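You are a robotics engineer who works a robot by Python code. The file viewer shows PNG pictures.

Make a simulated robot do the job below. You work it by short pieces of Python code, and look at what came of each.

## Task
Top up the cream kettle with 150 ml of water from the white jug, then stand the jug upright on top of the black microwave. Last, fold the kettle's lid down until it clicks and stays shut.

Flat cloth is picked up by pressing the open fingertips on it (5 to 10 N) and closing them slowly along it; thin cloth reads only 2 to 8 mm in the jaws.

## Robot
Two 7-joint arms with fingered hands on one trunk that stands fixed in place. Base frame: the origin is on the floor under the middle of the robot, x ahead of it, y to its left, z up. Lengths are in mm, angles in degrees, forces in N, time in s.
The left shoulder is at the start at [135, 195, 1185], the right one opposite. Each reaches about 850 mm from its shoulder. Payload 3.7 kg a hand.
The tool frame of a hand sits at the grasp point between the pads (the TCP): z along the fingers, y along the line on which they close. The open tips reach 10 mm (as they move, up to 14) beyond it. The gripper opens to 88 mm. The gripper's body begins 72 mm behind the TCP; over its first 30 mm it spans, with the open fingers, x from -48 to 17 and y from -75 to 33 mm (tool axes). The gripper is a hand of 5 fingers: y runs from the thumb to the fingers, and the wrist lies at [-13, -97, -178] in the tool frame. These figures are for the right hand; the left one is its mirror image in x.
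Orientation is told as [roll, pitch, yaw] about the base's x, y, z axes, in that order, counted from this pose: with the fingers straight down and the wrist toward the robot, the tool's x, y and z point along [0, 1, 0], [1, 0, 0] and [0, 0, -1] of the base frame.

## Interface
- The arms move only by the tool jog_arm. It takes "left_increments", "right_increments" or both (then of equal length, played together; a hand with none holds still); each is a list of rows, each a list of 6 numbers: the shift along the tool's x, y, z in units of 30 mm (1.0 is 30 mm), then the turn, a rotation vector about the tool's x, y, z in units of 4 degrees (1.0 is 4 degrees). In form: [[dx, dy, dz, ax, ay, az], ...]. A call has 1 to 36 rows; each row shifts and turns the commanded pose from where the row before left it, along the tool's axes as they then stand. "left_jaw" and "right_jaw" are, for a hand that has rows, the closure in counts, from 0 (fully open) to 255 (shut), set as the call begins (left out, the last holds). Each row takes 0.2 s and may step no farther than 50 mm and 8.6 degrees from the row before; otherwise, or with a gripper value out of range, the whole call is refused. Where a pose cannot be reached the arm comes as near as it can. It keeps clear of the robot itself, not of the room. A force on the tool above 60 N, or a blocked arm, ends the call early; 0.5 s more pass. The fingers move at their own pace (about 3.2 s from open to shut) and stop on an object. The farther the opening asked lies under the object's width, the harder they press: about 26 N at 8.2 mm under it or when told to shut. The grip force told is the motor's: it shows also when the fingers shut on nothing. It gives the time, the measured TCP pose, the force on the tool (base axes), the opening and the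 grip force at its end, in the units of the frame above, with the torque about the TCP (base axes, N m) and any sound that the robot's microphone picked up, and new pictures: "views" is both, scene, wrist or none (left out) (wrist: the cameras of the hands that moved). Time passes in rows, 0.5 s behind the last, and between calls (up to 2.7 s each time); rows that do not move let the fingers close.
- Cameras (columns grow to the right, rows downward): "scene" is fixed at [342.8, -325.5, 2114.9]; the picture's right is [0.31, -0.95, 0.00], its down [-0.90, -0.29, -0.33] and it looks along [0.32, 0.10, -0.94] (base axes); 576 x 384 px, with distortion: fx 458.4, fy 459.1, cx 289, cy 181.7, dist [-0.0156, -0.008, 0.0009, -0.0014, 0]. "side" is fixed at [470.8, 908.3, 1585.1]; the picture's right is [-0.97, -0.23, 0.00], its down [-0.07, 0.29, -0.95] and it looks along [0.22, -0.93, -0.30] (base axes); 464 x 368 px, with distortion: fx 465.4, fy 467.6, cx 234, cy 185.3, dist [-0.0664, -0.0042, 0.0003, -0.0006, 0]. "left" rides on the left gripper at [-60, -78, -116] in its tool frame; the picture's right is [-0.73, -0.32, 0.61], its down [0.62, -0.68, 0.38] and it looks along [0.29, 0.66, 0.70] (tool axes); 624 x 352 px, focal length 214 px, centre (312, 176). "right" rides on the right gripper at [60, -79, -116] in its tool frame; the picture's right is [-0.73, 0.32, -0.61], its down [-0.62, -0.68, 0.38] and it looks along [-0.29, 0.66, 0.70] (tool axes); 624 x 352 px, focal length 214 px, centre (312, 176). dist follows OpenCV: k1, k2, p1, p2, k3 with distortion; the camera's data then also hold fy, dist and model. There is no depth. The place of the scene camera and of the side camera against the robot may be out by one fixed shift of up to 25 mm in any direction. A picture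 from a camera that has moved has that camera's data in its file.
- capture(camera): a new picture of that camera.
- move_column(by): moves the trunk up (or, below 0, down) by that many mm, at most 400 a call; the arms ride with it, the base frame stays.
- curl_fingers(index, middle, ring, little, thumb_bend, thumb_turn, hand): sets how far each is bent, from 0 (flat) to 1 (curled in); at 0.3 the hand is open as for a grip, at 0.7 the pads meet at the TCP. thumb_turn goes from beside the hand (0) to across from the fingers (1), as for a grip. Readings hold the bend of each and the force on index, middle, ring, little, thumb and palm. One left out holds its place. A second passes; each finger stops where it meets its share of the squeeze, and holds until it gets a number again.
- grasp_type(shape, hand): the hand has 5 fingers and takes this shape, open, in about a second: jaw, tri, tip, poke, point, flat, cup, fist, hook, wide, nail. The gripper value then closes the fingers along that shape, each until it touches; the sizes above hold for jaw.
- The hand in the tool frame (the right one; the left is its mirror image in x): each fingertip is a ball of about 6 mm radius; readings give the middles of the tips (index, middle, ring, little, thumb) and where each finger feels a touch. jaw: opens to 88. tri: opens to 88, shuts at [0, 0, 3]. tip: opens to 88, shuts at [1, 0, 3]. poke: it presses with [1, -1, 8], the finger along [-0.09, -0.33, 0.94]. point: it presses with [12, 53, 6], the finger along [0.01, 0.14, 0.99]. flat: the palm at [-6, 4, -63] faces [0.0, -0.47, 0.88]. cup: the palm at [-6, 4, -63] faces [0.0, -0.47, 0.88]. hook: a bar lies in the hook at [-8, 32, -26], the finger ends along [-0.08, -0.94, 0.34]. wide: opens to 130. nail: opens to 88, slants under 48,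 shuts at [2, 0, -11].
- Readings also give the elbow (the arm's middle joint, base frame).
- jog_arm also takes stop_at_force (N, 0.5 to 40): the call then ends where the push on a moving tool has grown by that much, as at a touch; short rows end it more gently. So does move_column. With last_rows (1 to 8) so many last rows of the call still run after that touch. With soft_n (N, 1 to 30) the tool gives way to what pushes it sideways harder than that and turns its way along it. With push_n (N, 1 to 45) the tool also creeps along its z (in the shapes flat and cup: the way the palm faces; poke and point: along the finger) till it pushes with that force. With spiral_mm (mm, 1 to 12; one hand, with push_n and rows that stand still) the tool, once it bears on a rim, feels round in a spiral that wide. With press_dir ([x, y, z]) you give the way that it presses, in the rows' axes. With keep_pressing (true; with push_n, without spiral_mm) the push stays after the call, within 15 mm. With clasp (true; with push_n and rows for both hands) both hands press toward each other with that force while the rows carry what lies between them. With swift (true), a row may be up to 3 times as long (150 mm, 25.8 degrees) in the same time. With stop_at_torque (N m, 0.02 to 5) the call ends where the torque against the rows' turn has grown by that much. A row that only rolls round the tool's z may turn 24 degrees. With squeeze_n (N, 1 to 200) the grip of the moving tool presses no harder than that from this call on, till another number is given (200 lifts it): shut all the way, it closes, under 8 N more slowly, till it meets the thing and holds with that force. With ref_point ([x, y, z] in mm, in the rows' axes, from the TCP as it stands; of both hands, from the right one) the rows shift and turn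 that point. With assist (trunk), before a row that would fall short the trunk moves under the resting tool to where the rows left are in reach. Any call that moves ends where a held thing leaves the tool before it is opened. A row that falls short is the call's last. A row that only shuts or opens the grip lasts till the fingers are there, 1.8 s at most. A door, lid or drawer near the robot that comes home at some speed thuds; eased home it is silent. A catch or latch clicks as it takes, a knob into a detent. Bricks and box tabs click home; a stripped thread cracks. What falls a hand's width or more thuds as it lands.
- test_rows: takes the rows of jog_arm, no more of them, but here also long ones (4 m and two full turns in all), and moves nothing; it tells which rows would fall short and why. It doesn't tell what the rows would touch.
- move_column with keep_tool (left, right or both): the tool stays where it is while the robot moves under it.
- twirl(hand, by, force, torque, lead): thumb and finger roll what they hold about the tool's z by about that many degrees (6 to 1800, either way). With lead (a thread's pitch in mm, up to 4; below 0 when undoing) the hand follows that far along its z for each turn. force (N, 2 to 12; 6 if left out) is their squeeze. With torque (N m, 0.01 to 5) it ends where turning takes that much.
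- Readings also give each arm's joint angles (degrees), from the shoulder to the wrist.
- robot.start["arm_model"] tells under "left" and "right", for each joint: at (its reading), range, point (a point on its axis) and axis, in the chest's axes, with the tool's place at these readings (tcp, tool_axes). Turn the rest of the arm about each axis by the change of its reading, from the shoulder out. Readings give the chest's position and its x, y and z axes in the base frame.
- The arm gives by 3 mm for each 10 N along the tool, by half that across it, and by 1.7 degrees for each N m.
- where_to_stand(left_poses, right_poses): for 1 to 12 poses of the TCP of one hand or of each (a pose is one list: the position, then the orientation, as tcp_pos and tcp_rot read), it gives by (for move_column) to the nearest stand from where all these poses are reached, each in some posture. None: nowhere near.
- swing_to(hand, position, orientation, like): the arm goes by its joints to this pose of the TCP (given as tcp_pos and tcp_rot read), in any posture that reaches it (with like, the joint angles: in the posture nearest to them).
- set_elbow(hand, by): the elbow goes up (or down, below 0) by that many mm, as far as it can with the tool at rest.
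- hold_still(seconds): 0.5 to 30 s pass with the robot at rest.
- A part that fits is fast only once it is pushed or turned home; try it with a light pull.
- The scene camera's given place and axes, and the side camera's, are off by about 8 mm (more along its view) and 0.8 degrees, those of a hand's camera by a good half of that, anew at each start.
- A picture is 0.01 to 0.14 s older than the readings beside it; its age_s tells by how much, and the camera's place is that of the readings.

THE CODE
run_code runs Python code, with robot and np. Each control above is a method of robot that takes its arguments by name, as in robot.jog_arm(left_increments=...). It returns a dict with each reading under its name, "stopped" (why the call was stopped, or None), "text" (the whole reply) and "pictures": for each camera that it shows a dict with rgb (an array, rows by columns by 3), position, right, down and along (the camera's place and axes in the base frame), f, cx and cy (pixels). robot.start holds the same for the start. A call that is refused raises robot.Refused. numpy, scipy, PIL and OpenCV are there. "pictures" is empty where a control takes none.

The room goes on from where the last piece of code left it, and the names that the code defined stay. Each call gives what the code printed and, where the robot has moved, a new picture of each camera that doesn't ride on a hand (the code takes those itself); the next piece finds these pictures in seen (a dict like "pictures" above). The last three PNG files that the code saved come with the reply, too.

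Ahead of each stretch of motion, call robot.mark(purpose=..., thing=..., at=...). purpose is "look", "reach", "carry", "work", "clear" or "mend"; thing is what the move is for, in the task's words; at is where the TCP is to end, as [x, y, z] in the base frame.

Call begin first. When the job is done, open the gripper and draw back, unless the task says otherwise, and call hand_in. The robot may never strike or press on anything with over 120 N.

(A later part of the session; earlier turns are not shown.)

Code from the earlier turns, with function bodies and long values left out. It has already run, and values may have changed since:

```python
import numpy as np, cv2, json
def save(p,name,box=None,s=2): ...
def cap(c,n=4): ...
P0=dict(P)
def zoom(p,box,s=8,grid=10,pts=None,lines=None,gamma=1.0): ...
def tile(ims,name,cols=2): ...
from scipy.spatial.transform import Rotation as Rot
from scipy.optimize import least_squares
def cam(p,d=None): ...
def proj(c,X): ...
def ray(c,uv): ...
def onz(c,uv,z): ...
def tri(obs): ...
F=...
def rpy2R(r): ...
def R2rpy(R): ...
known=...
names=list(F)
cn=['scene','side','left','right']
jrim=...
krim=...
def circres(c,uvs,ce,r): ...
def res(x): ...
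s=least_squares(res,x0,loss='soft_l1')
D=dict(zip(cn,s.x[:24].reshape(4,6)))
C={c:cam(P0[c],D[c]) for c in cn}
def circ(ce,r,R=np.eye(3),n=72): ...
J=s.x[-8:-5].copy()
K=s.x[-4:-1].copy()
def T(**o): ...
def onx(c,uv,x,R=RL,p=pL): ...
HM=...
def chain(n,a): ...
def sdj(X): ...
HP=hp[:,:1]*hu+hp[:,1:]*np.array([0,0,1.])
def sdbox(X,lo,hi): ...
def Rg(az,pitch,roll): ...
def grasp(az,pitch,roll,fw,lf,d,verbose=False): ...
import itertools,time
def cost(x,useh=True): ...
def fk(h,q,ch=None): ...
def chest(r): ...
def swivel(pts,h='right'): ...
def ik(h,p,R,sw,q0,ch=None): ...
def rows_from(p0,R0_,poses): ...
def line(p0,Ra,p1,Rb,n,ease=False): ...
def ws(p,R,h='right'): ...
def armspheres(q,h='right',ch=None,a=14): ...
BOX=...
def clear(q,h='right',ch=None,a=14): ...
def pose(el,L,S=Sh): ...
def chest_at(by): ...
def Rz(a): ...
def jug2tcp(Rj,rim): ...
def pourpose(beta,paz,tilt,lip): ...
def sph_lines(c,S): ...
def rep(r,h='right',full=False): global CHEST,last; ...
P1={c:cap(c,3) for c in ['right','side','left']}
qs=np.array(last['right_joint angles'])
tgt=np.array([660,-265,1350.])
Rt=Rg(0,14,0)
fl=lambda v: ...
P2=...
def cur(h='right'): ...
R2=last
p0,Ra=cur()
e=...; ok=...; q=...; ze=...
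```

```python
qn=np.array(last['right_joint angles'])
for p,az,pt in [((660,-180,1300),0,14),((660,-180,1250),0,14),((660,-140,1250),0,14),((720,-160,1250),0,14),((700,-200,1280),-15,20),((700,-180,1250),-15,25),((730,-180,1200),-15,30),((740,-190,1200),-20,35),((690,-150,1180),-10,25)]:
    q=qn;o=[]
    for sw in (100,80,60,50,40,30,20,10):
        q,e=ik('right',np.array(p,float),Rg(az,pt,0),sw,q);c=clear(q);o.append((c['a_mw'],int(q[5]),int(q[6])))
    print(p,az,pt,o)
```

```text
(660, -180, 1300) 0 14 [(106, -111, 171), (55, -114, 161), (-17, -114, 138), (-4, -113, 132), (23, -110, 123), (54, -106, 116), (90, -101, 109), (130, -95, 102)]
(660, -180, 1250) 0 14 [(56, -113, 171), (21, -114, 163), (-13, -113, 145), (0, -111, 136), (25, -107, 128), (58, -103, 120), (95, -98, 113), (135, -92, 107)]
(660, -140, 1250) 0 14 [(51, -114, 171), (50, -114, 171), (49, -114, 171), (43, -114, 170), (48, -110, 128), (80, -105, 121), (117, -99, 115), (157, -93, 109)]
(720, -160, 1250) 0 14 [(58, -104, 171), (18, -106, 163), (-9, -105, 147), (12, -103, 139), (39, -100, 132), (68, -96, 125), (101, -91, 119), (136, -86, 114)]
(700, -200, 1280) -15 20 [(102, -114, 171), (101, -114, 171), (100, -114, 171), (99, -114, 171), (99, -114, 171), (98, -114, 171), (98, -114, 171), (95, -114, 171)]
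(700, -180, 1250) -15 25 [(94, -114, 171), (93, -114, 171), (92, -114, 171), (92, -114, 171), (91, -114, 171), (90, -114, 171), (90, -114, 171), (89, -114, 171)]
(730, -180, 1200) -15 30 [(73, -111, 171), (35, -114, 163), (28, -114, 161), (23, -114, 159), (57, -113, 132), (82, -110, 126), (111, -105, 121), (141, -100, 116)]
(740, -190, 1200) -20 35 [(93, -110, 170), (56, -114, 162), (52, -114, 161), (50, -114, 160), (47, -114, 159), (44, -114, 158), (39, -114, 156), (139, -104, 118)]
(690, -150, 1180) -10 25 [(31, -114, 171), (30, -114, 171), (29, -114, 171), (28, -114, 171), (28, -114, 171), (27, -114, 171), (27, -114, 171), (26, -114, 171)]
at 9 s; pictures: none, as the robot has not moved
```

```python
def armclear(q,ch=None):
    pts,R=fk('right',q,ch);S,E,Fm,W=pts[1],pts[3],pts[4],pts[5]
    u=(Fm-W)/np.linalg.norm(Fm-W);ss=np.arange(0,301,15.)
    X=W+ss[:,None]*u;rr=np.interp(ss,[0,40,80,120,160,200,240,300],[42,46,56,61,61,50,44,44])
    X=np.r_[X,[E]];rr=np.r_[rr,52]
    return (sdbox(X,*BOX['mw'])-rr).min(),(sdbox(X,*BOX['counter'])-rr).min()
out=[]
for x,y,z,az in itertools.product([560,660,760],[-265,-160,-60],[1280,1350,1420],[0,20]):
    q=qn;o=[];okk=True
    for sw in (85,70,60,50,40,30,10):
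        q,e=ik('right',np.array([x,y,z],float),Rg(az,8,0),sw,q);o.append(armclear(q)[0]);okk&=(e<.5 and q[5]>-112)
    if okk:out.append((int(min(o)),(x,y,z,az)))
for o in sorted(out,reverse=True):print(o)
```

```text
(133, (760, -60, 1420, 0))
(95, (760, -60, 1350, 0))
(71, (760, -60, 1420, 20))
(67, (760, -60, 1280, 0))
(58, (760, -160, 1420, 0))
(51, (560, -265, 1280, 20))
(45, (660, -60, 1420, 20))
(33, (560, -160, 1280, 20))
(31, (760, -60, 1350, 20))
(26, (560, -265, 1350, 20))
(17, (760, -160, 1350, 0))
(10, (760, -160, 1420, 20))
(8, (660, -60, 1350, 20))
(4, (760, -60, 1280, 20))
(2, (760, -265, 1420, 0))
(0, (660, -160, 1280, 20))
(-2, (560, -265, 1420, 20))
(-4, (660, -265, 1350, 20))
(-5, (660, -265, 1420, 20))
(-9, (760, -160, 1280, 0))
(-9, (660, -160, 1420, 20))
(-9, (660, -265, 1280, 20))
(-9, (660, -265, 1280, 0))
(-10, (660, -160, 1350, 20))
(-11, (660, -265, 1350, 0))
(-12, (660, -265, 1420, 0))
(-13, (660, -60, 1280, 20))
(-18, (760, -265, 1420, 20))
(-22, (760, -265, 1350, 0))
(-23, (760, -160, 1350, 20))
(-25, (760, -160, 1280, 20))
(-29, (760, -265, 1350, 20))
(-29, (760, -265, 1280, 0))
(-45, (760, -265, 1280, 20))
at 9 s; pictures: none, as the robot has not moved
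```

```python
out=[];goal=np.array([770,-235,1060.])
cands=list(itertools.product([580,610],[-230,-180],[1150,1220],[12,22]))+list(itertools.product([660,700,740],[-150,-120,-90],[1200,1250],[-8,0]))
for x,y,z,az in cands:
    p=np.array([x,y,z],float);q=qn;o=[];j6=0
    for sw in (90,80,70,60,50,40,30,10):
        q,e=ik('right',p,Rg(az,8,3),sw,q);o.append(min(armclear(q)));j6=min(j6,q[5])
    out.append((int(np.linalg.norm(p-p0)+np.linalg.norm(goal-p)-np.linalg.norm(goal-p0)),(x,y,z,az),int(j6),np.round(o)))
for o in sorted(out,key=lambda o:o[0]):
    if o[2]>-113.5 and min(o[3])>15:print(o)
```

```text
(57, (610, -230, 1220, 12), -98, array([32., 24., 19., 22., 29., 40., 54., 90.]))
(57, (610, -230, 1220, 22), -83, array([41., 33., 27., 26., 30., 36., 45., 70.]))
(80, (610, -230, 1150, 12), -96, array([ 18.,  19.,  26.,  35.,  45.,  58.,  71., 101.]))
(80, (610, -230, 1150, 22), -81, array([24., 26., 31., 37., 44., 52., 61., 81.]))
(83, (610, -180, 1220, 12), -106, array([ 29.,  19.,  16.,  26.,  39.,  56.,  78., 107.]))
(83, (610, -180, 1220, 22), -92, array([ 34.,  25.,  21.,  26.,  35.,  47.,  64., 104.]))
(92, (580, -230, 1220, 12), -102, array([ 48.,  41.,  37.,  40.,  47.,  57.,  70., 103.]))
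(92, (580, -230, 1220, 22), -87, array([60., 54., 49., 49., 52., 57., 64., 86.]))
(95, (740, -120, 1200, -8), -109, array([ 20.,  17.,  21.,  35.,  55.,  79., 108., 100.]))
(102, (610, -180, 1150, 12), -104, array([ 16.,  17.,  26.,  39.,  54.,  72.,  92., 118.]))
(102, (610, -180, 1150, 22), -90, array([ 20.,  22.,  30.,  40.,  52.,  66.,  82., 115.]))
(105, (740, -120, 1250, -8), -110, array([ 51.,  32.,  25.,  37.,  57.,  81., 108., 118.]))
(116, (580, -230, 1150, 12), -100, array([ 38.,  39.,  47.,  55.,  65.,  77.,  90., 116.]))
(116, (580, -230, 1150, 22), -84, array([48., 50., 55., 61., 67., 74., 83., 95.]))
(116, (580, -180, 1220, 12), -111, array([ 39.,  31.,  30.,  39.,  51.,  68.,  89., 117.]))
(116, (580, -180, 1220, 22), -96, array([ 49.,  41.,  38.,  43.,  51.,  63.,  78., 116.]))
(135, (740, -90, 1200, -8), -110, array([ 45.,  44.,  48.,  61.,  79., 102., 117., 106.]))
(135, (740, -90, 1200, 0), -105, array([ 20.,  16.,  21.,  35.,  56.,  81., 107.,  97.]))
(136, (580, -180, 1150, 12), -108, array([ 30.,  31.,  41.,  54.,  69.,  87., 107., 133.]))
(136, (580, -180, 1150, 22), -94, array([ 38.,  41.,  50.,  60.,  71.,  85.,  99., 130.]))
(145, (740, -90, 1250, -8), -111, array([ 69.,  56.,  52.,  63.,  81., 103., 128., 125.]))
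(145, (740, -90, 1250, 0), -105, array([ 52.,  31.,  24.,  38.,  58.,  82., 110., 113.]))
at 9 s; pictures: none, as the robot has not moved
```

```python
CMD={'right':(tgt.copy(),Rt.copy()),'left':None}
def go(poses,h='right',**kw):
    p,R=CMD[h];rows=rows_from(p,R,poses)
    if 'jaw' in kw:kw[h+'_jaw']=kw.pop('jaw')
    r=robot.jog_arm(**{h+'_increments':rows},**kw);rep(r,h)
    CMD[h]=(np.array(poses[-1][0],float),poses[-1][1]) if r['stopped'] is None else cur(h)
    pc,Rc=cur(h);print('track err',pc-poses[-1][0],np.degrees(Rot.from_matrix(Rc@poses[-1][1].T).as_rotvec()))
    return r
r=go(line(*CMD['right'],[585,-225,1205],Rg(18,8,3),7,True))
p0,Ra=cur();q=np.array(last['right_joint angles']);ok=True;s0=swivel(fk('right',q)[0])
for sw in np.linspace(s0,8,9):
    q,e=ik('right',p0,Ra,sw,q);c=armclear(q);print(round(sw),q.round(),fk('right',q)[0][3].round(),np.round(c));ok&=min(c)>25
ze=fk('right',q)[0][3][2]
if ok:
    r=robot.set_elbow(hand='right',by=float(ze-last['right_elbow'][2]));rep(r)
    R3=last;P3={c:cap(c,3) for c in cn};save(P3['right'],'r.png')
```

```text
{'stopped': None, 'time_s': 10.9, 'right_tcp_pos': [586.3, -226.9, 1206.2], 'right_tcp_rot': [82.2, -3.0, -72.1], 'right_force': [1.2, 0.0, -0.1], 'right_wrist_torque': [0.03, -0.01, -0.01], 'right_gripper_width': 129.5, 'right_grip_force': 0.0, 'right_shape': 'wide', 'right_bend': [0.13, 0.15, 0.12, 0.0, 0.0, 1.0], 'right_finger forces': [0.0, 0.1, 0.0, 0.1, 0.0, 0.0], 'right_fingertips': [[5.0, 70.0, -12.1], [-8.9, 71.6, -10.8], [-23.7, 70.7, -14.2], [-38.6, 65.2, -31.7], [-0.4, -70.9, -12.9]], 'right_joint angles': [88.6, 62.1, -85.5, 136.1, -1.7, -93.3, 172.7], 'right_elbow': [270.2, -474.5, 1214.2], "right joints allow a turn about the tool's z of": [60.0, -160.0], 'trunk travel left (down, up)':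 [-260.0, 155.0], 'chest position': [74.1, -0.6, 1245.3]}
swivel 87.8 fk err [1.23 0.14 0.73] {'a_mw': 43, 'h_mw': 27}
track err [ 1.3 -1.9  1.2] [ 0.06 -0.19 -0.09]
88 [ 87.  62. -84. 136.  -2. -94. 172.] [ 273. -476. 1210.] [ 43. 265.]
78 [ 71.  60. -65. 136.  -5. -93. 163.] [ 268. -470. 1165.] [ 39. 246.]
68 [ 57.  55. -49. 136.  -9. -92. 154.] [ 263. -455. 1118.] [ 40. 220.]
58 [ 47.  48. -37. 136. -12. -90. 144.] [ 258. -433. 1074.] [ 44. 189.]
48 [ 40.  41. -28. 136. -15. -88. 135.] [ 254. -403. 1035.] [ 51. 165.]
38 [ 36.  33. -21. 136. -17. -85. 126.] [ 250. -367. 1002.] [ 60. 149.]
28 [ 32.  24. -15. 136. -19. -82. 117.] [ 246. -325.  975.] [ 70. 140.]
18 [ 30.  16. -10. 136. -20. -79. 108.] [ 243. -280.  956.] [ 83. 135.]
8 [ 29.   7.  -5. 136. -21. -76.  99.] [ 241. -232.  945.] [ 98. 133.]
{'stopped': None, 'time_s': 13.6, 'right_tcp_pos': [586.3, -226.7, 1205.4], 'right_tcp_rot': [82.1, -3.1, -72.2], 'right_force': [0.3, -0.2, 0.3], 'right_wrist_torque': [0.01, -0.01, -0.02], 'right_gripper_width': 129.5, 'right_grip_force': 0.1, 'right_shape': 'wide', 'right_bend': [0.13, 0.15, 0.12, 0.0, 0.0, 1.0], 'right_finger forces': [0.1, 0.0, 0.1, 0.1, 0.1, 0.1], 'right_fingertips': [[5.0, 70.0, -12.1], [-8.9, 71.6, -10.8], [-23.7, 70.7, -14.2], [-38.6, 65.2, -31.7], [-0.4, -70.9, -12.9]], 'right_joint angles': [29.9, 8.9, -5.9, 135.9, -21.1, -76.6, 100.9], 'right_elbow': [240.5, -244.2, 946.6], 'trunk travel left (down, up)': [-260.0, 155.0], 'chest position': [73.7, -0.9, 1245.5]}
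swivel 10.4 fk err [ 1.8  -0.71  1.82] {'h_mw': 27}
at 14 s; pictures: scene, side, r.png
```

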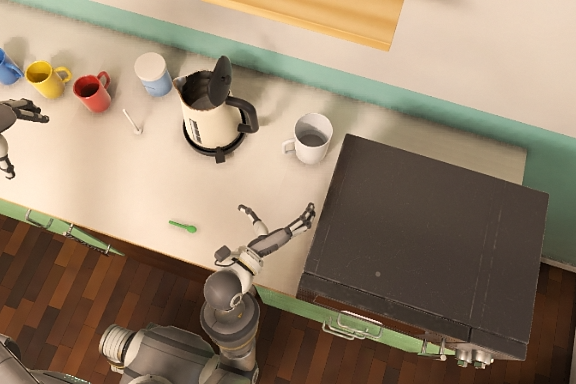

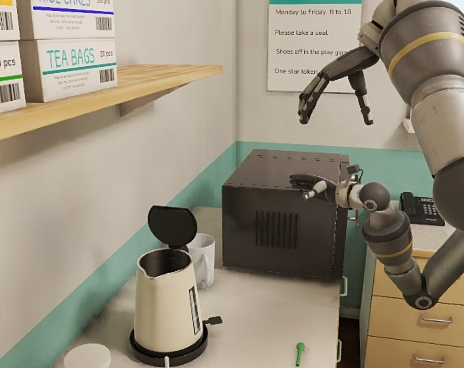

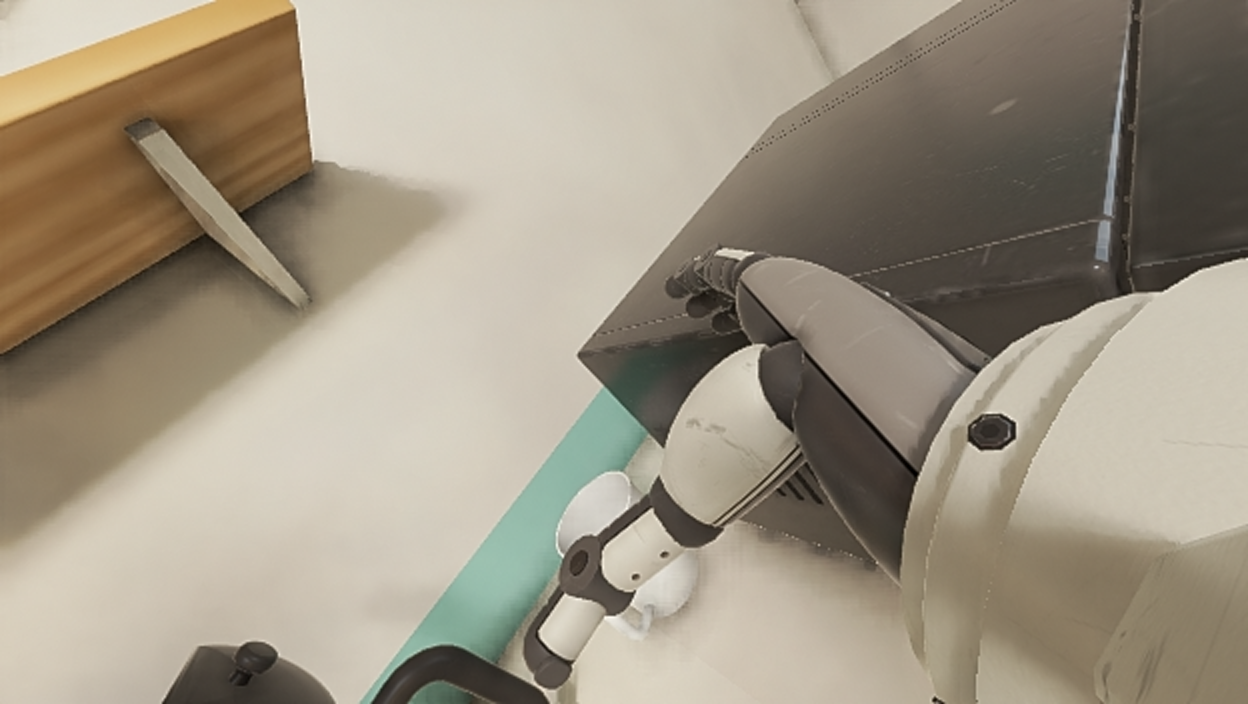

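```python
def tipsW(r,h='right'):return np.array(r[h+'_tcp_pos'])+np.array(r[h+'_fingertips'])@rpy2R(r[h+'_tcp_rot']).T
tile([zoom(P3['scene'],(228,195,324,265),9,pts=proj(C['scene'],tipsW(R3)),gamma=.7),zoom(P3['side'],(280,160,352,215),12,pts=proj(C['side'],tipsW(R3)),gamma=.6),
zoom(P2['scene'],(258,130,354,200),9,pts=proj(C['scene'],tipsW(R2)),gamma=.7),zoom(P2['side'],(258,100,330,155),12,pts=proj(C['side'],tipsW(R2)),gamma=.6)],'a.png')
FX=dict(zip(names,s.x[24:-8].reshape(-1,3)))
c3=cam(P3['right'],D['right']);c2=cam(P2['right'],D['right'])
tile([zoom(P3['right'],(255,165,365,352),6,pts=np.r_[proj(c3,FX['mwBL']),proj(c3,HP[::4]+J),proj(c3,tipsW(R3))],lines=[proj(c3,circ(J,50.5))]),
zoom(P2['right'],(290,250,400,352),6,pts=proj(c2,[FX['mwBL'],FX['mwbot']]),lines=[proj(c2,circ(J,50.5))])],'b.png')
print(proj(c3,FX['mwBR']),proj(c3,FX['shelfb']),proj(c2,FX['shelfb']))
q=np.array(last['right_joint angles'])
for p in ([700,-228,1110],[740,-232,1070],[790,-238,1000]):
    print(p,[(sw,np.round(armclear(ik('right',np.array(p,float),Rg(8,15,6),sw,q)[0]))) for sw in (0,15,30,45,60)])
```

```text
[[387.47  57.82]] [[147.87   1.38]] [[171.51  91.64]]
[700, -228, 1110] [(0, array([103.,  80.])), (15, array([74., 82.])), (30, array([43., 92.])), (45, array([ 15., 111.])), (60, array([ -8., 136.]))]
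[740, -232, 1070] [(0, array([97., 57.])), (15, array([68., 60.])), (30, array([38., 70.])), (45, array([11., 87.])), (60, array([-12., 111.]))]
[790, -238, 1000] [(0, array([91., 26.])), (15, array([66., 29.])), (30, array([41., 39.])), (45, array([17., 53.])), (60, array([-5., 69.]))]
at 14 s; pictures: a.png, b.png
```

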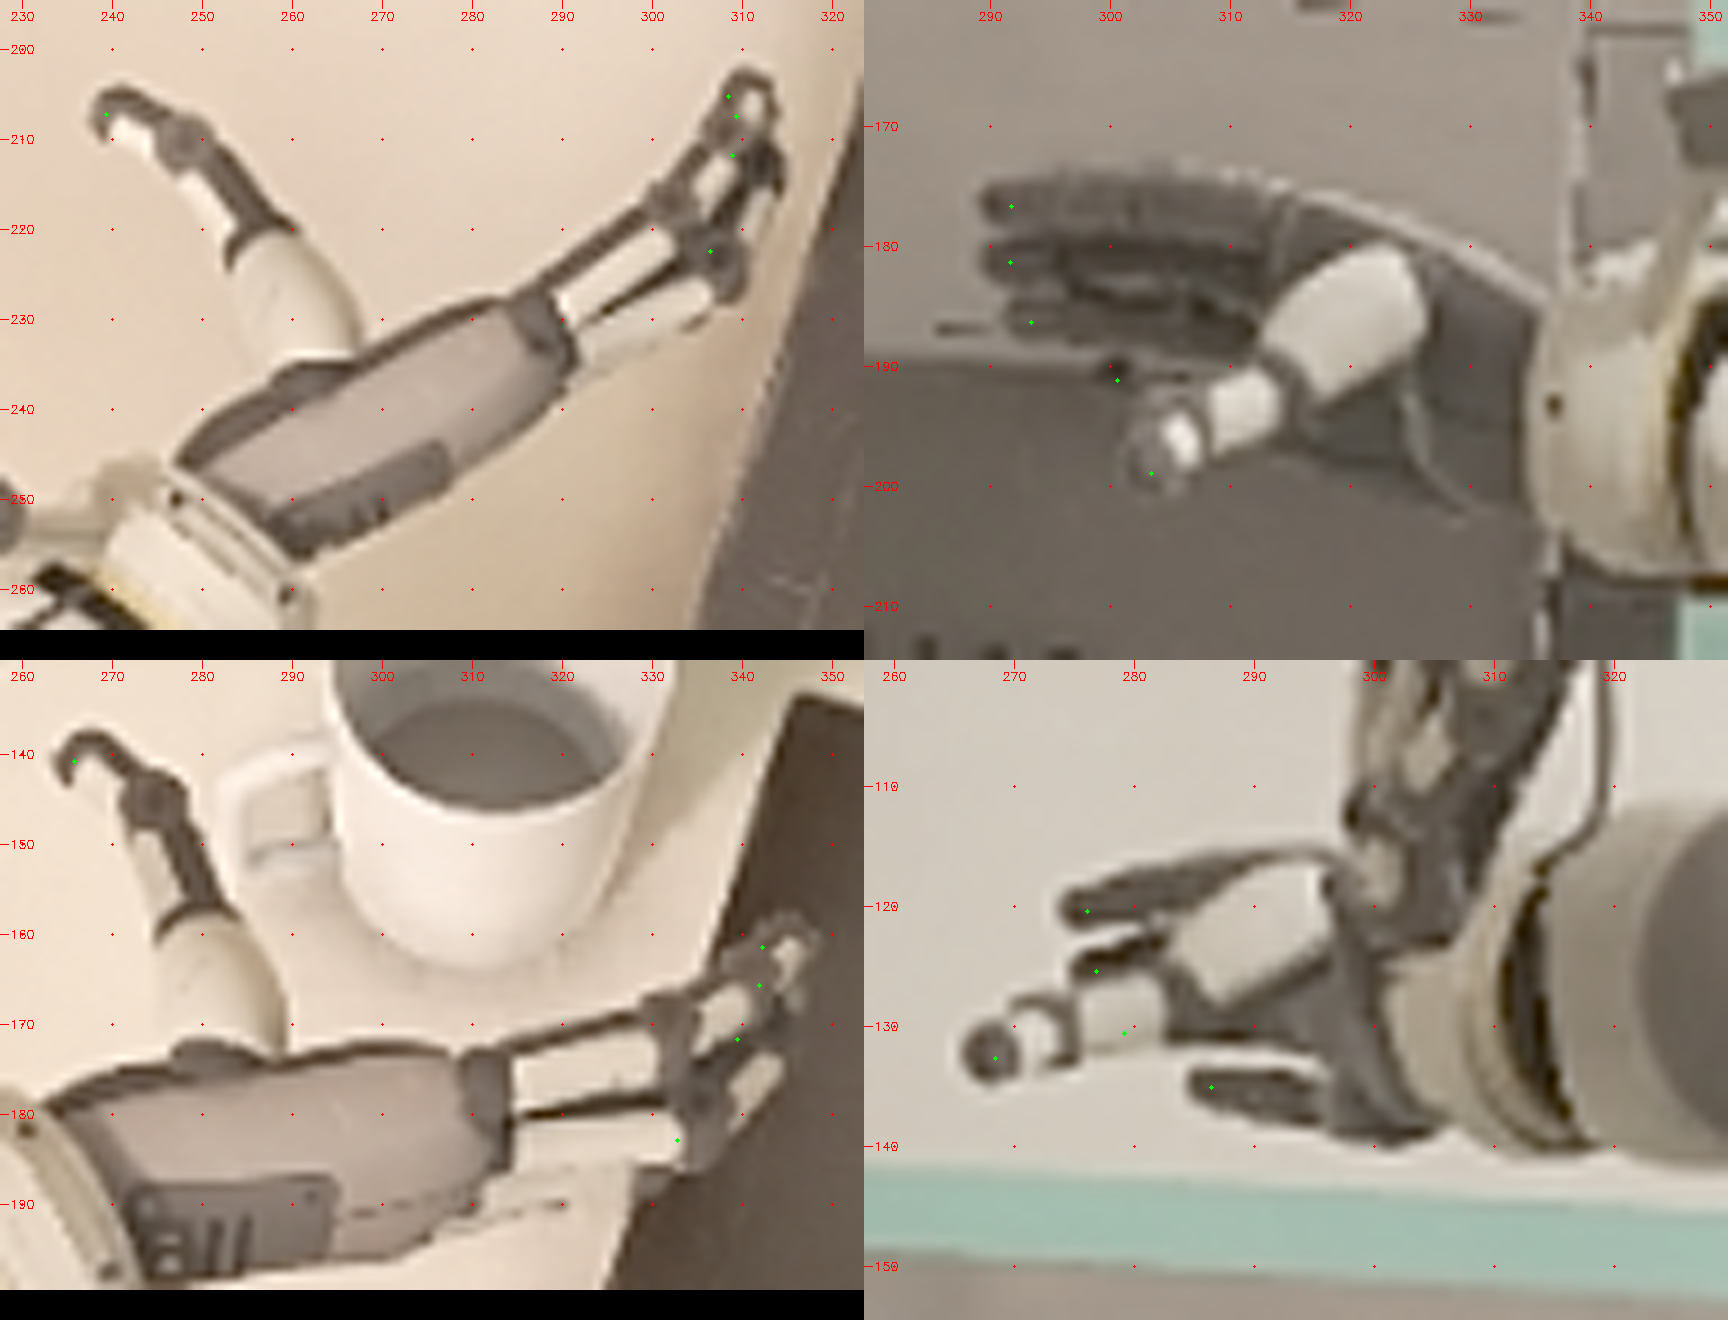

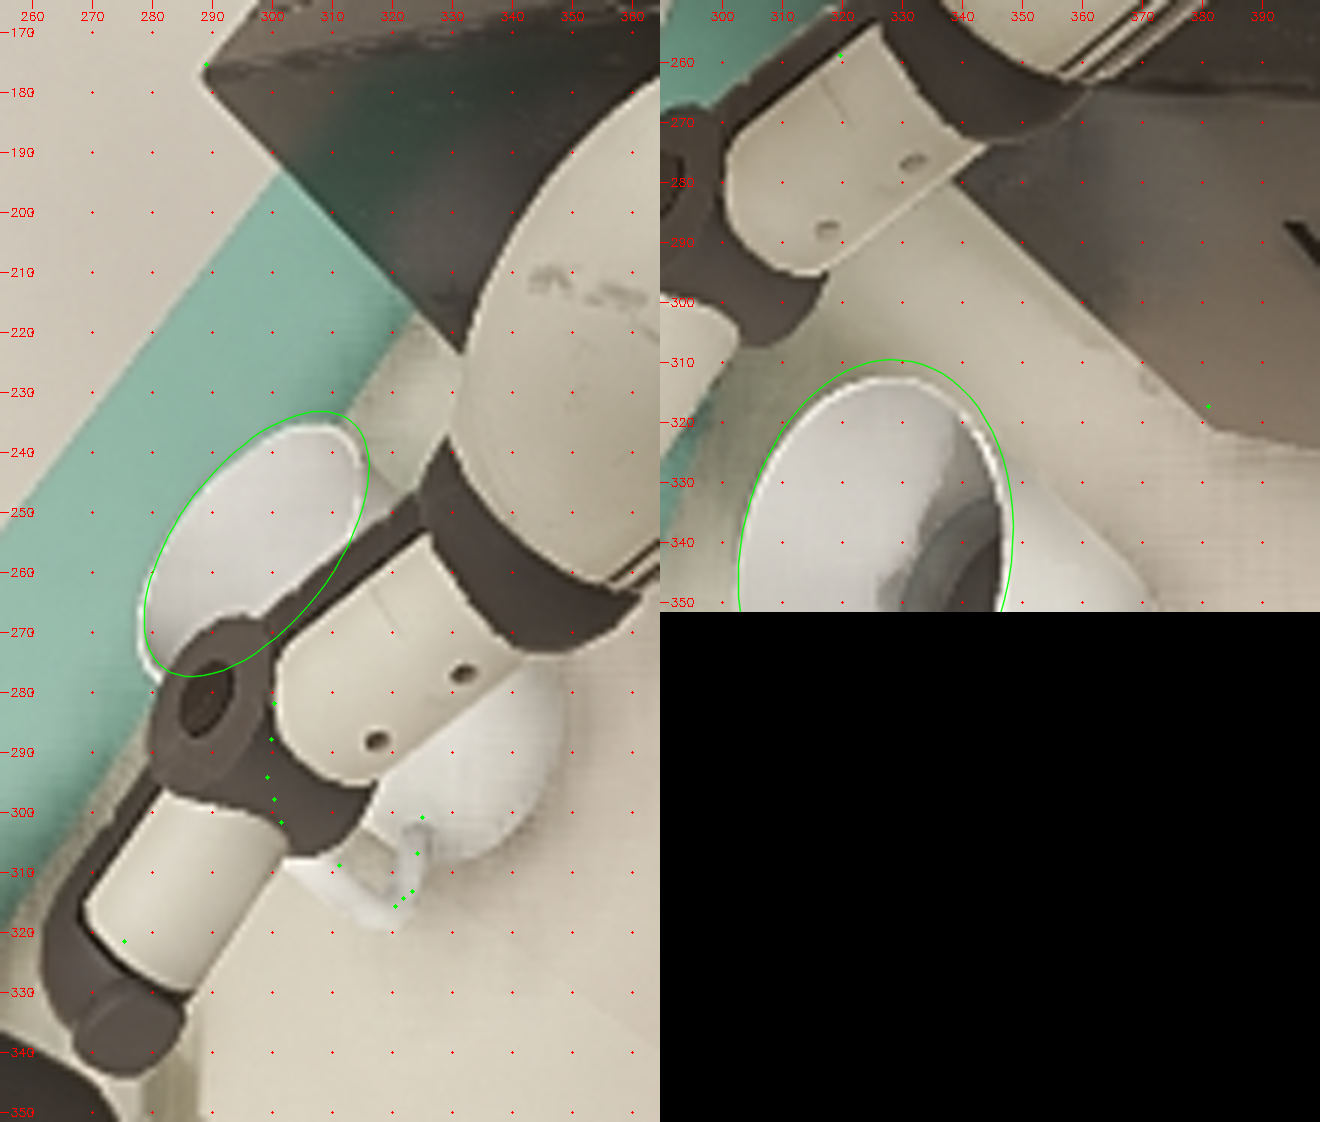

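```python
pth=line(*CMD['right'],[700,-226,1115],Rg(8,14,5),7,True)
r=go(pth)
if swivel(fk('right',np.array(last['right_joint angles']))[0])<22:
    r=go(line(*CMD['right'],[762,-232,1030],Rg(6,15,6),6,True))
R4=last;P4={c:cap(c,4) for c in cn};save(P4['right'],'r.png')
tile([zoom(P4['scene'],(260,105,356,205),9,pts=proj(C['scene'],tipsW(R4)),gamma=.8),zoom(P4['side'],(180,205,260,295),10,pts=proj(C['side'],tipsW(R4)),gamma=.7)],'a.png')
```

```text
{'stopped': None, 'time_s': 15.4, 'right_tcp_pos': [699.7, -229.5, 1114.6], 'right_tcp_rot': [76.0, -5.0, -81.9], 'right_force': [-0.4, 0.5, 0.3], 'right_wrist_torque': [-0.02, 0.02, 0.01], 'right_gripper_width': 129.5, 'right_grip_force': 0.0, 'right_shape': 'wide', 'right_bend': [0.13, 0.15, 0.12, 0.0, 0.0, 1.0], 'right_finger forces': [0.1, 0.0, 0.1, 0.1, 0.0, 0.0], 'right_fingertips': [[5.0, 70.0, -12.1], [-8.9, 71.6, -10.8], [-23.7, 70.7, -14.2], [-38.6, 65.2, -31.7], [-0.4, -70.9, -12.9]], 'right_joint angles': [37.0, 12.7, -18.0, 106.1, -36.7, -70.3, 121.8], 'right_elbow': [274.7, -260.1, 966.7], "right joints allow a turn about the tool's z of": [140.0, -200.0], 'trunk travel left (down, up)': [-260.0, 155.0], 'chest position': [73.9, -0.6, 1245.3]}
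swivel 20.0 fk err [0.43 0.29 1.35] {'a_mw': 61, 'h_mw': 21}
track err [-0.3 -3.5 -0.4] [-0.   0.   0.1]
{'stopped': None, 'time_s': 17.0, 'right_tcp_pos': [762.1, -232.4, 1030.7], 'right_tcp_rot': [74.9, -6.0, -84.0], 'right_force': [-0.3, 0.7, -0.6], 'right_wrist_torque': [-0.01, 0.0, -0.03], 'right_gripper_width': 129.5, 'right_grip_force': 0.1, 'right_shape': 'wide', 'right_bend': [0.13, 0.15, 0.12, 0.0, 0.0, 1.0], 'right_finger forces': [0.0, 0.0, 0.0, 0.1, 0.1, 0.0], 'right_fingertips': [[5.0, 70.0, -12.1], [-8.9, 71.6, -10.8], [-23.7, 70.7, -14.2], [-38.6, 65.2, -31.7], [-0.4, -70.9, -12.9]], 'right_joint angles': [41.5, 12.1, -23.5, 82.4, -44.9, -60.7, 139.0], 'right_elbow': [295.9, -250.9, 981.6], "right joints allow a turn about the tool's z of": [220.0, -210.0], 'trunk travel left (down, up)': [-260.0, 155.0], 'chest position': [73.6, -0.4, 1245.7]}
swivel 24.0 fk err [0.6  0.07 1.93] {'a_mw': 55, 'a_counter': 46, 'h_mw': 18}
track err [ 0.1 -0.4  0.7] [-0.01  0.1  -0.01]
at 17 s; pictures: scene, side, r.png, a.png
```

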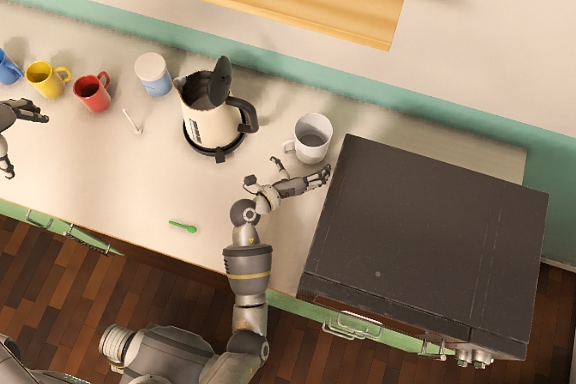

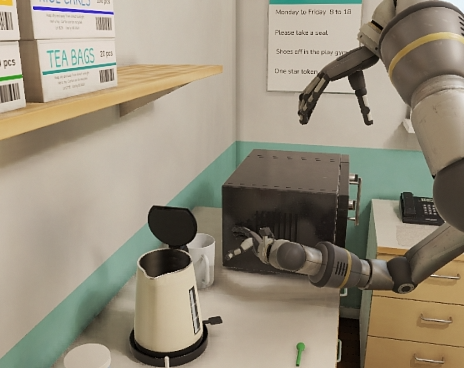

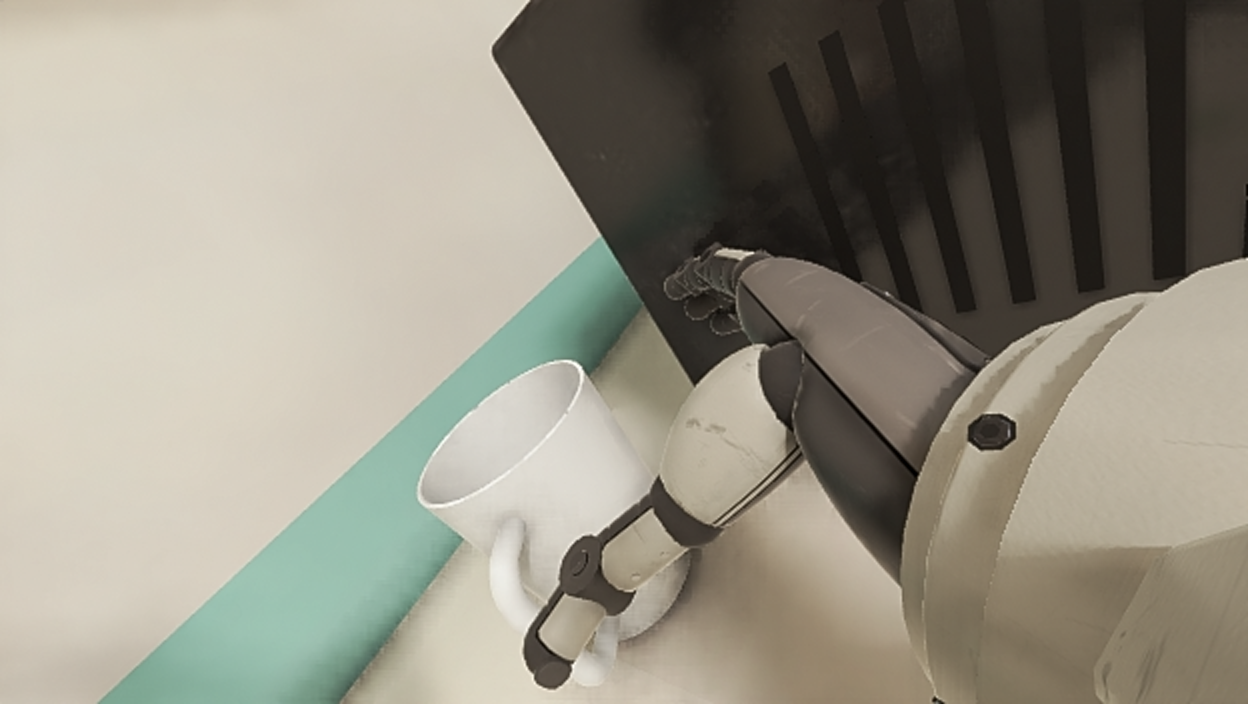

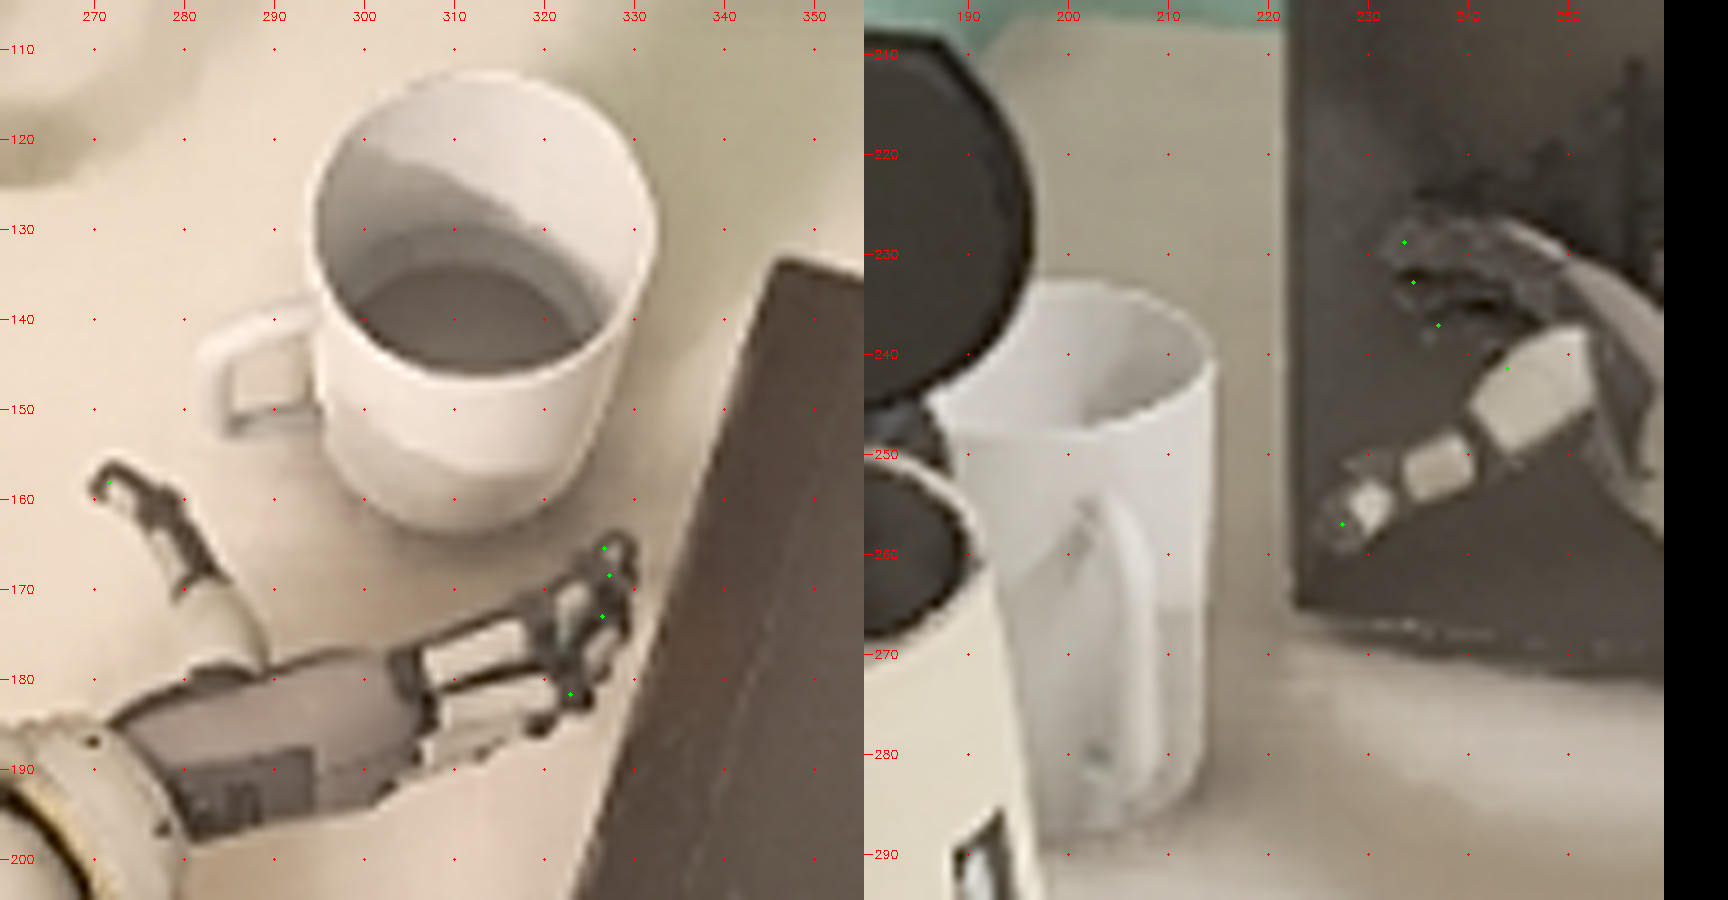

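```python
tile([zoom(P4['right'],(195,170,360,352),7,10,gamma=2)],'a.png',1)
tile([zoom(P4['right'],(230,10,270,50),10,5),zoom(P3['right'],(370,40,410,80),10,5),zoom(P2['right'],(145,70,185,110),10,5),zoom(P3['right'],(128,0,168,40),10,5),zoom(P3['right'],(322,120,372,170),8,5),zoom(P1['right'],(258,145,298,185),10,5)],'b.png',3)
```

```text
at 17 s; pictures: a.png, b.png
```

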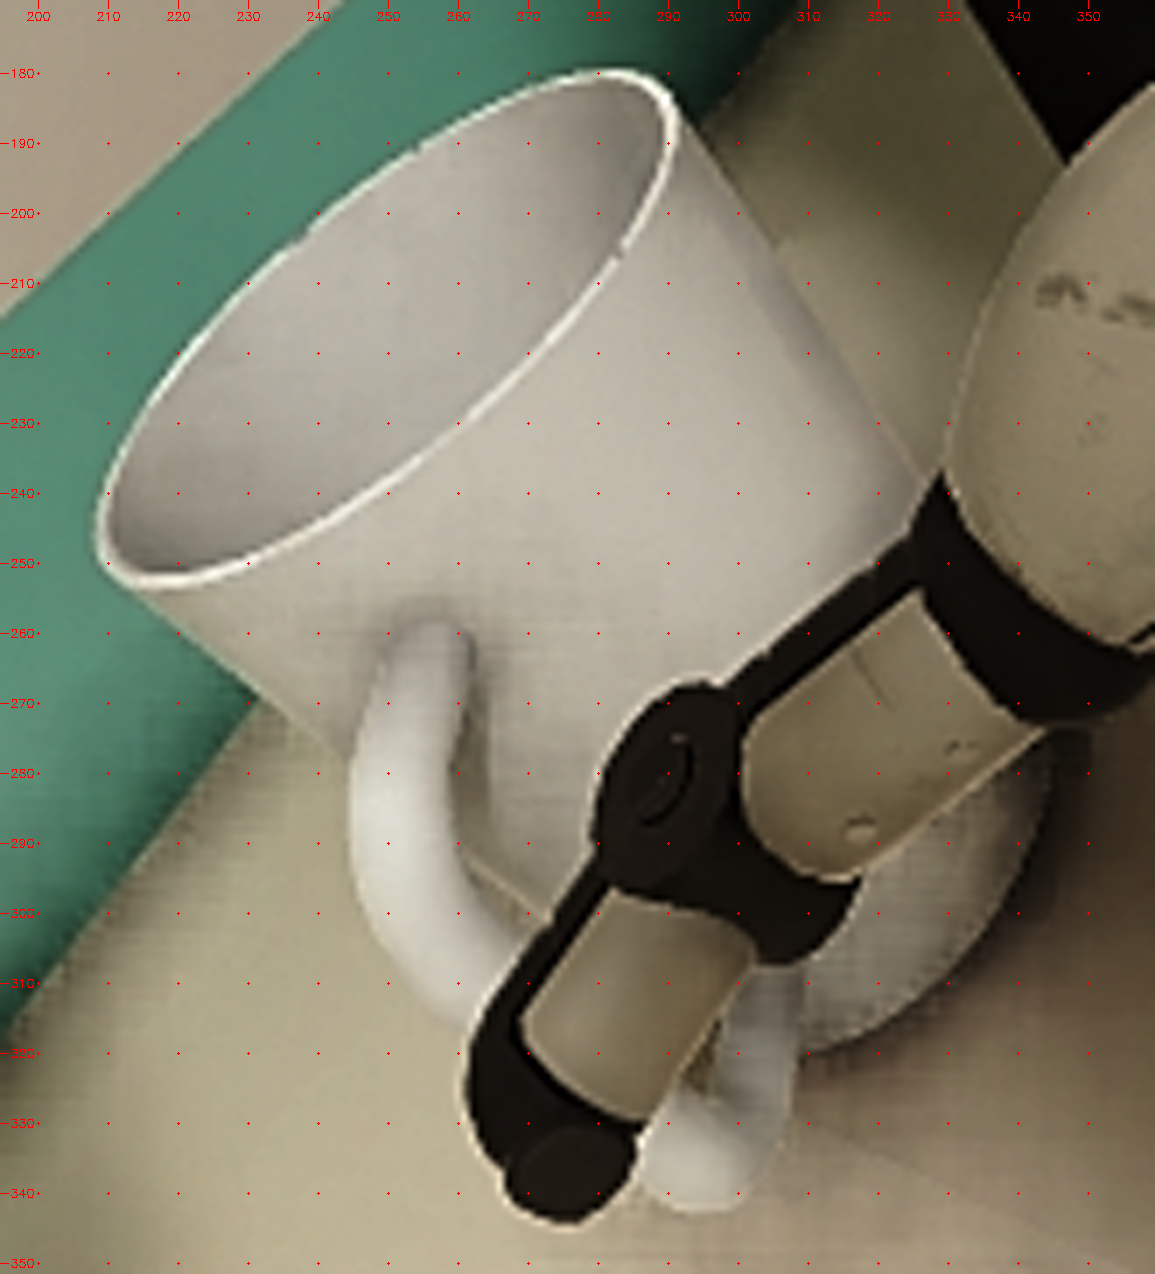

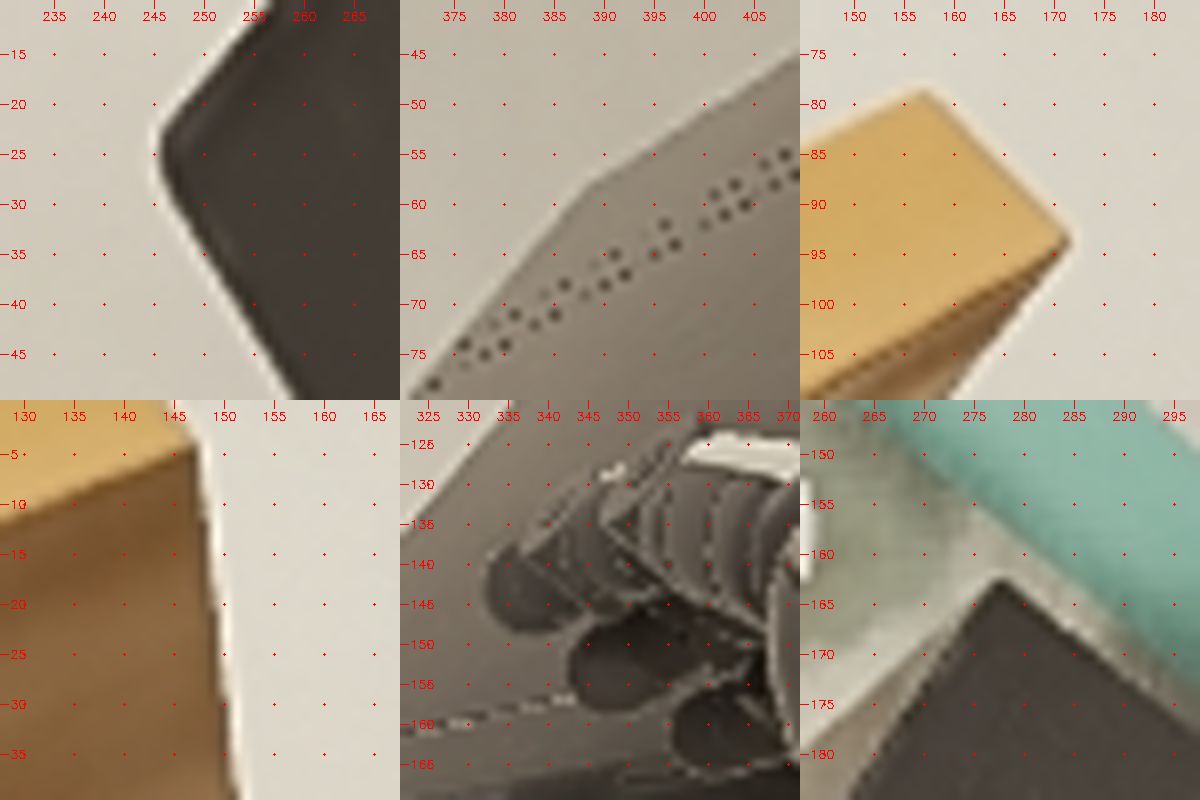

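```python
V={'scene':(P0['scene'],'scene'),'side':(P0['side'],'side'),'left':(P0['left'],'left'),'right':(P0['right'],'right'),
   'r1':(P1['right'],'right'),'r2':(P2['right'],'right'),'r3':(P3['right'],'right'),'r4':(P4['right'],'right')}
F['mwBL'].update(r1=(277.5,162),r3=(288,177.3),r4=(244.7,24.6))
F['mwBR'].update(r3=(388.3,58.3));F['mwbot'].update(r2=(382,321.3))
F['shelfb'].update(r2=(172,93.6),r3=(147.3,4.2))
F['shelft']=dict(side=(222,65.3),right=(397,76),r2=(157,78.3))
jrim['r2']=[(303,347),(304.5,331),(312,318),(327,312),(340,317),(346,329),(347.3,344)]
jrim['r3']=[(277.5,270),(280,257),(288,244.5),(298,236.7),(307,234.7),(314,238.5),(315,248)]
jrim['r4']=[(208.2,245),(212,231.5),(222,217),(240,199.7),(256,188.5),(270,181.8),(283,179.3),(290.3,182.7),(291.5,190),(286,203.5),(273,219.3),(256,235),(240,245.7),(226,252),(216,253.7),(210,251)]
k2=known[:9]+known[9:]+[('scene',tipsW(R3)[0],(310.3,205),.8),('scene',tipsW(R3)[4],(241,207),.8),('scene',tipsW(R2)[0],(345,160.5),1),('scene',tipsW(R2)[4],(267,140.7),.8),
('scene',tipsW(R4)[0],(328,165.7),.8),('scene',tipsW(R4)[4],(272,158.3),.8),
('side',tipsW(R3)[0],(291.2,176.3),.8),('side',tipsW(R3)[1],(291.2,181.2),.8),('side',tipsW(R3)[4],(303.7,198.3),.8),('side',tipsW(R2)[0],(275.7,120),.8),('side',tipsW(R2)[4],(268.2,132.2),.8),('side',tipsW(R4)[4],(227.6,257.3),.8),
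('r3',tipsW(R3)[0],(337.7,143),1.5),('r3',tipsW(R3)[1],(347.7,153),1.5),('r3',tipsW(R3)[2],(360.3,161),1.5)]
names=list(F);FX['shelft']=FX['shelfb']+[0,0,20]
hv=[v for v in V if V[v][1] in('left','right')]
def cams(x):
    d=dict(zip(cn,x[:24].reshape(4,6)));e=dict(zip(hv,x[24:24+6*len(hv)].reshape(-1,6)))
    return {v:cam(V[v][0],d[V[v][1]]+e.get(v,0)) for v in V},d,e
def res(x):
    Cc,d,e=cams(x);o=24+6*len(hv);X=x[o:o+3*len(names)].reshape(-1,3);j=x[-8:-4];kk=x[-4:]
    r=[]
    for i,k in enumerate(names):
        for c,uv in F[k].items(): r+=list((proj(Cc[c],X[i])[0]-uv)/.5)
    for c,Xk,uv,s_ in k2: r+=list((proj(Cc[c],Xk)[0]-uv)/s_)
    for i,c in enumerate(cn): r+=list(d[c][:3]/(15 if i<2 else 4))+list(d[c][3:]/(.6 if i<2 else .4))
    for v in hv:r+=list(e[v][:3]/.8)+list(e[v][3:]/.12)
    for c in jrim:r+=list(circres(Cc[c],jrim[c],j[:3],j[3])/.6)
    for c in krim:r+=list(circres(Cc[c],krim[c],kk[:3],kk[3])/.8)
    g=dict(zip(names,X))
    r+=[(g['mwBL'][2]-g['mwBR'][2])/1,(g['mwBL'][0]-g['mwbot'][0])/1.5,(g['mwBL'][1]-g['mwbot'][1])/1.5]
    return np.array(r)
x0=np.r_[np.concatenate([D[c] for c in cn]),np.zeros(6*len(hv)),np.concatenate([FX[k] for k in names]),J,50.5,K,60]
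s=least_squares(res,x0,loss='soft_l1')
C,D,E_=cams(s.x);print(D);print(E_)
FX=dict(zip(names,s.x[24+6*len(hv):-8].reshape(-1,3)))
for k in FX:print(k,FX[k])
sd=np.sqrt(np.diag(np.linalg.inv(s.jac.T@s.jac)))
print(s.x[-8:],sd[-8:],s.cost,np.abs(s.fun).max())
J=s.x[-8:-5].copy();K=s.x[-4:-1].copy();RJ=s.x[-5]
print('handle');T(scene=(294,139.5),side=(202.5,255),left=(460,69),r4=(256.5,262))
T(scene=(283.5,152),side=(207,283.5),left=(459.5,94.5),r4=(295,335),r3=(319,317))
def onplane(c,uv,p,n):
    d=ray(c,uv);return c['t']+d*((p-c['t'])@n)/(d@n)
def radial(c,uv,ce,ax=np.array([0,0,1.])):
    d=ray(c,uv);n=np.cross(d,ax);n/=np.linalg.norm(n);r=abs((c['t']-ce)@n)
    t=np.linalg.lstsq(np.c_[d,-ax],ce-c['t'],rcond=None)[0];return round(r,1),round(t[1],1)
print('wall',[radial(C['r4'],uv,J) for uv in[(294,189.5),(305,205),(327.5,237.5),(215,255),(231,268.5),(243.5,278.5),(272,300.5)]])
print([radial(C['side'],uv,J) for uv in[(214.6,243),(214.2,265),(213.7,280)]])
pR2,RR2=np.array(R2['right_tcp_pos']),rpy2R(R2['right_tcp_rot'])
for n,uv,x in[('ttip',(267,140.7),0),('tIP',(274.5,145),0),('tIPin',(278,143),0),('tMCP',(279.5,159),0),('tMCPin',(284,157.5),0),('tin',(288.7,166),0),('tb',(283,172),0),('iMCP',(311,177),14),('iPIP',(331.5,169.5),10),('iDIP',(340.5,164),8),('itip',(345,160.5),5),('mPIP',(335,182),-8),('mDIP',(344,171),-8),('palm',(304,171.8),12),('palm',(290,173.5),12)]:
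    print(n,onx(C['scene'],uv,x,RR2,pR2))
```

```text
{'scene': array([-1.95, 16.69, 12.35,  0.16,  0.53, -0.25]), 'side': array([ 1.31,  0.1 , 10.37, -0.6 ,  0.02,  0.04]), 'left': array([ 0.43,  3.27,  6.19, -0.16,  0.08,  0.12]), 'right': array([ 2.07,  0.41, -6.86, -0.25, -0.25,  0.18])}
{'left': array([ 0.02,  0.1 ,  0.14, -0.01,  0.01,  0.01]), 'right': array([ 0.  ,  0.3 , -0.05, -0.01, -0.03,  0.12]), 'r1': array([-0.14,  0.06, -0.02, -0.02, -0.04, -0.  ]), 'r2': array([-0.05,  0.18,  0.11,  0.04, -0.03, -0.21]), 'r3': array([ 0.53, -0.41, -0.2 ,  0.01,  0.05,  0.02]), 'r4': array([-0.19, -0.14,  0.01, -0.04,  0.02,  0.02])}
spout [ 828.3   123.96 1111.42]
switch [734.44 -11.93 937.62]
bowl [530.04  -4.09 901.61]
hend [529.66  60.55 901.34]
mwBL [ 797.08 -322.37 1166.71]
mwBR [ 797.26 -778.79 1166.36]
mwbot [ 796.51 -321.62  914.48]
gTL [ 769.01   66.99 1059.04]
gBR [754.35  48.1  946.37]
shelfb [ 804.88 -351.96 1480.72]
shelft [ 800.7  -349.16 1498.71]
[ 849.15 -237.98 1028.68   50.42  832.04   42.4  1110.35   59.98] [1.24 0.9  1.16 0.29 1.66 1.23 1.6  0.67] 51.36377644841473 3.444679800890602
handle
[ 818.85 -197.59 1005.69] [('scene', array([ 0.42, -0.31])), ('side', array([0.61, 0.18])), ('left', array([-0.15, -0.25])), ('r4', array([-0.67,  1.49]))]
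[ 803.93 -174.14  937.68] [('scene', array([ 0.59, -0.11])), ('side', array([-0.6 , -1.37])), ('left', array([-0.31,  1.03])), ('r4', array([1.84, 2.24])), ('r3', array([0.1 , 0.28]))]
wall [(np.float64(49.2), np.float64(-9.7)), (np.float64(48.8), np.float64(-32.7)), (np.float64(47.4), np.float64(-87.2)), (np.float64(49.9), np.float64(-5.9)), (np.float64(49.3), np.float64(-27.7)), (np.float64(48.5), np.float64(-45.8)), (np.float64(45.9), np.float64(-92.0))]
[(np.float64(49.9), np.float64(-9.5)), (np.float64(47.8), np.float64(-78.5)), (np.float64(45.6), np.float64(-127.0))]
ttip [  0.   -71.26 -14.11]
tIP [  0.   -55.8  -18.49]
tIPin [  0.   -51.35 -12.04]
tMCP [ -0.   -38.24 -44.4 ]
tMCPin [ -0.   -31.86 -38.58]
tin [  0.   -18.87 -52.94]
tb [ -0.   -24.36 -68.26]
iMCP [ 14.    24.4  -70.98]
iPIP [ 10.    53.14 -41.23]
iDIP [  8.    65.09 -23.06]
itip [  5.    70.85 -10.71]
mPIP [ -8.    65.01 -51.42]
mDIP [ -8.    74.54 -23.49]
palm [ 12.    10.32 -63.62]
palm [ 12.   -10.85 -75.14]
at 17 s; pictures: none, as the robot has not moved
```

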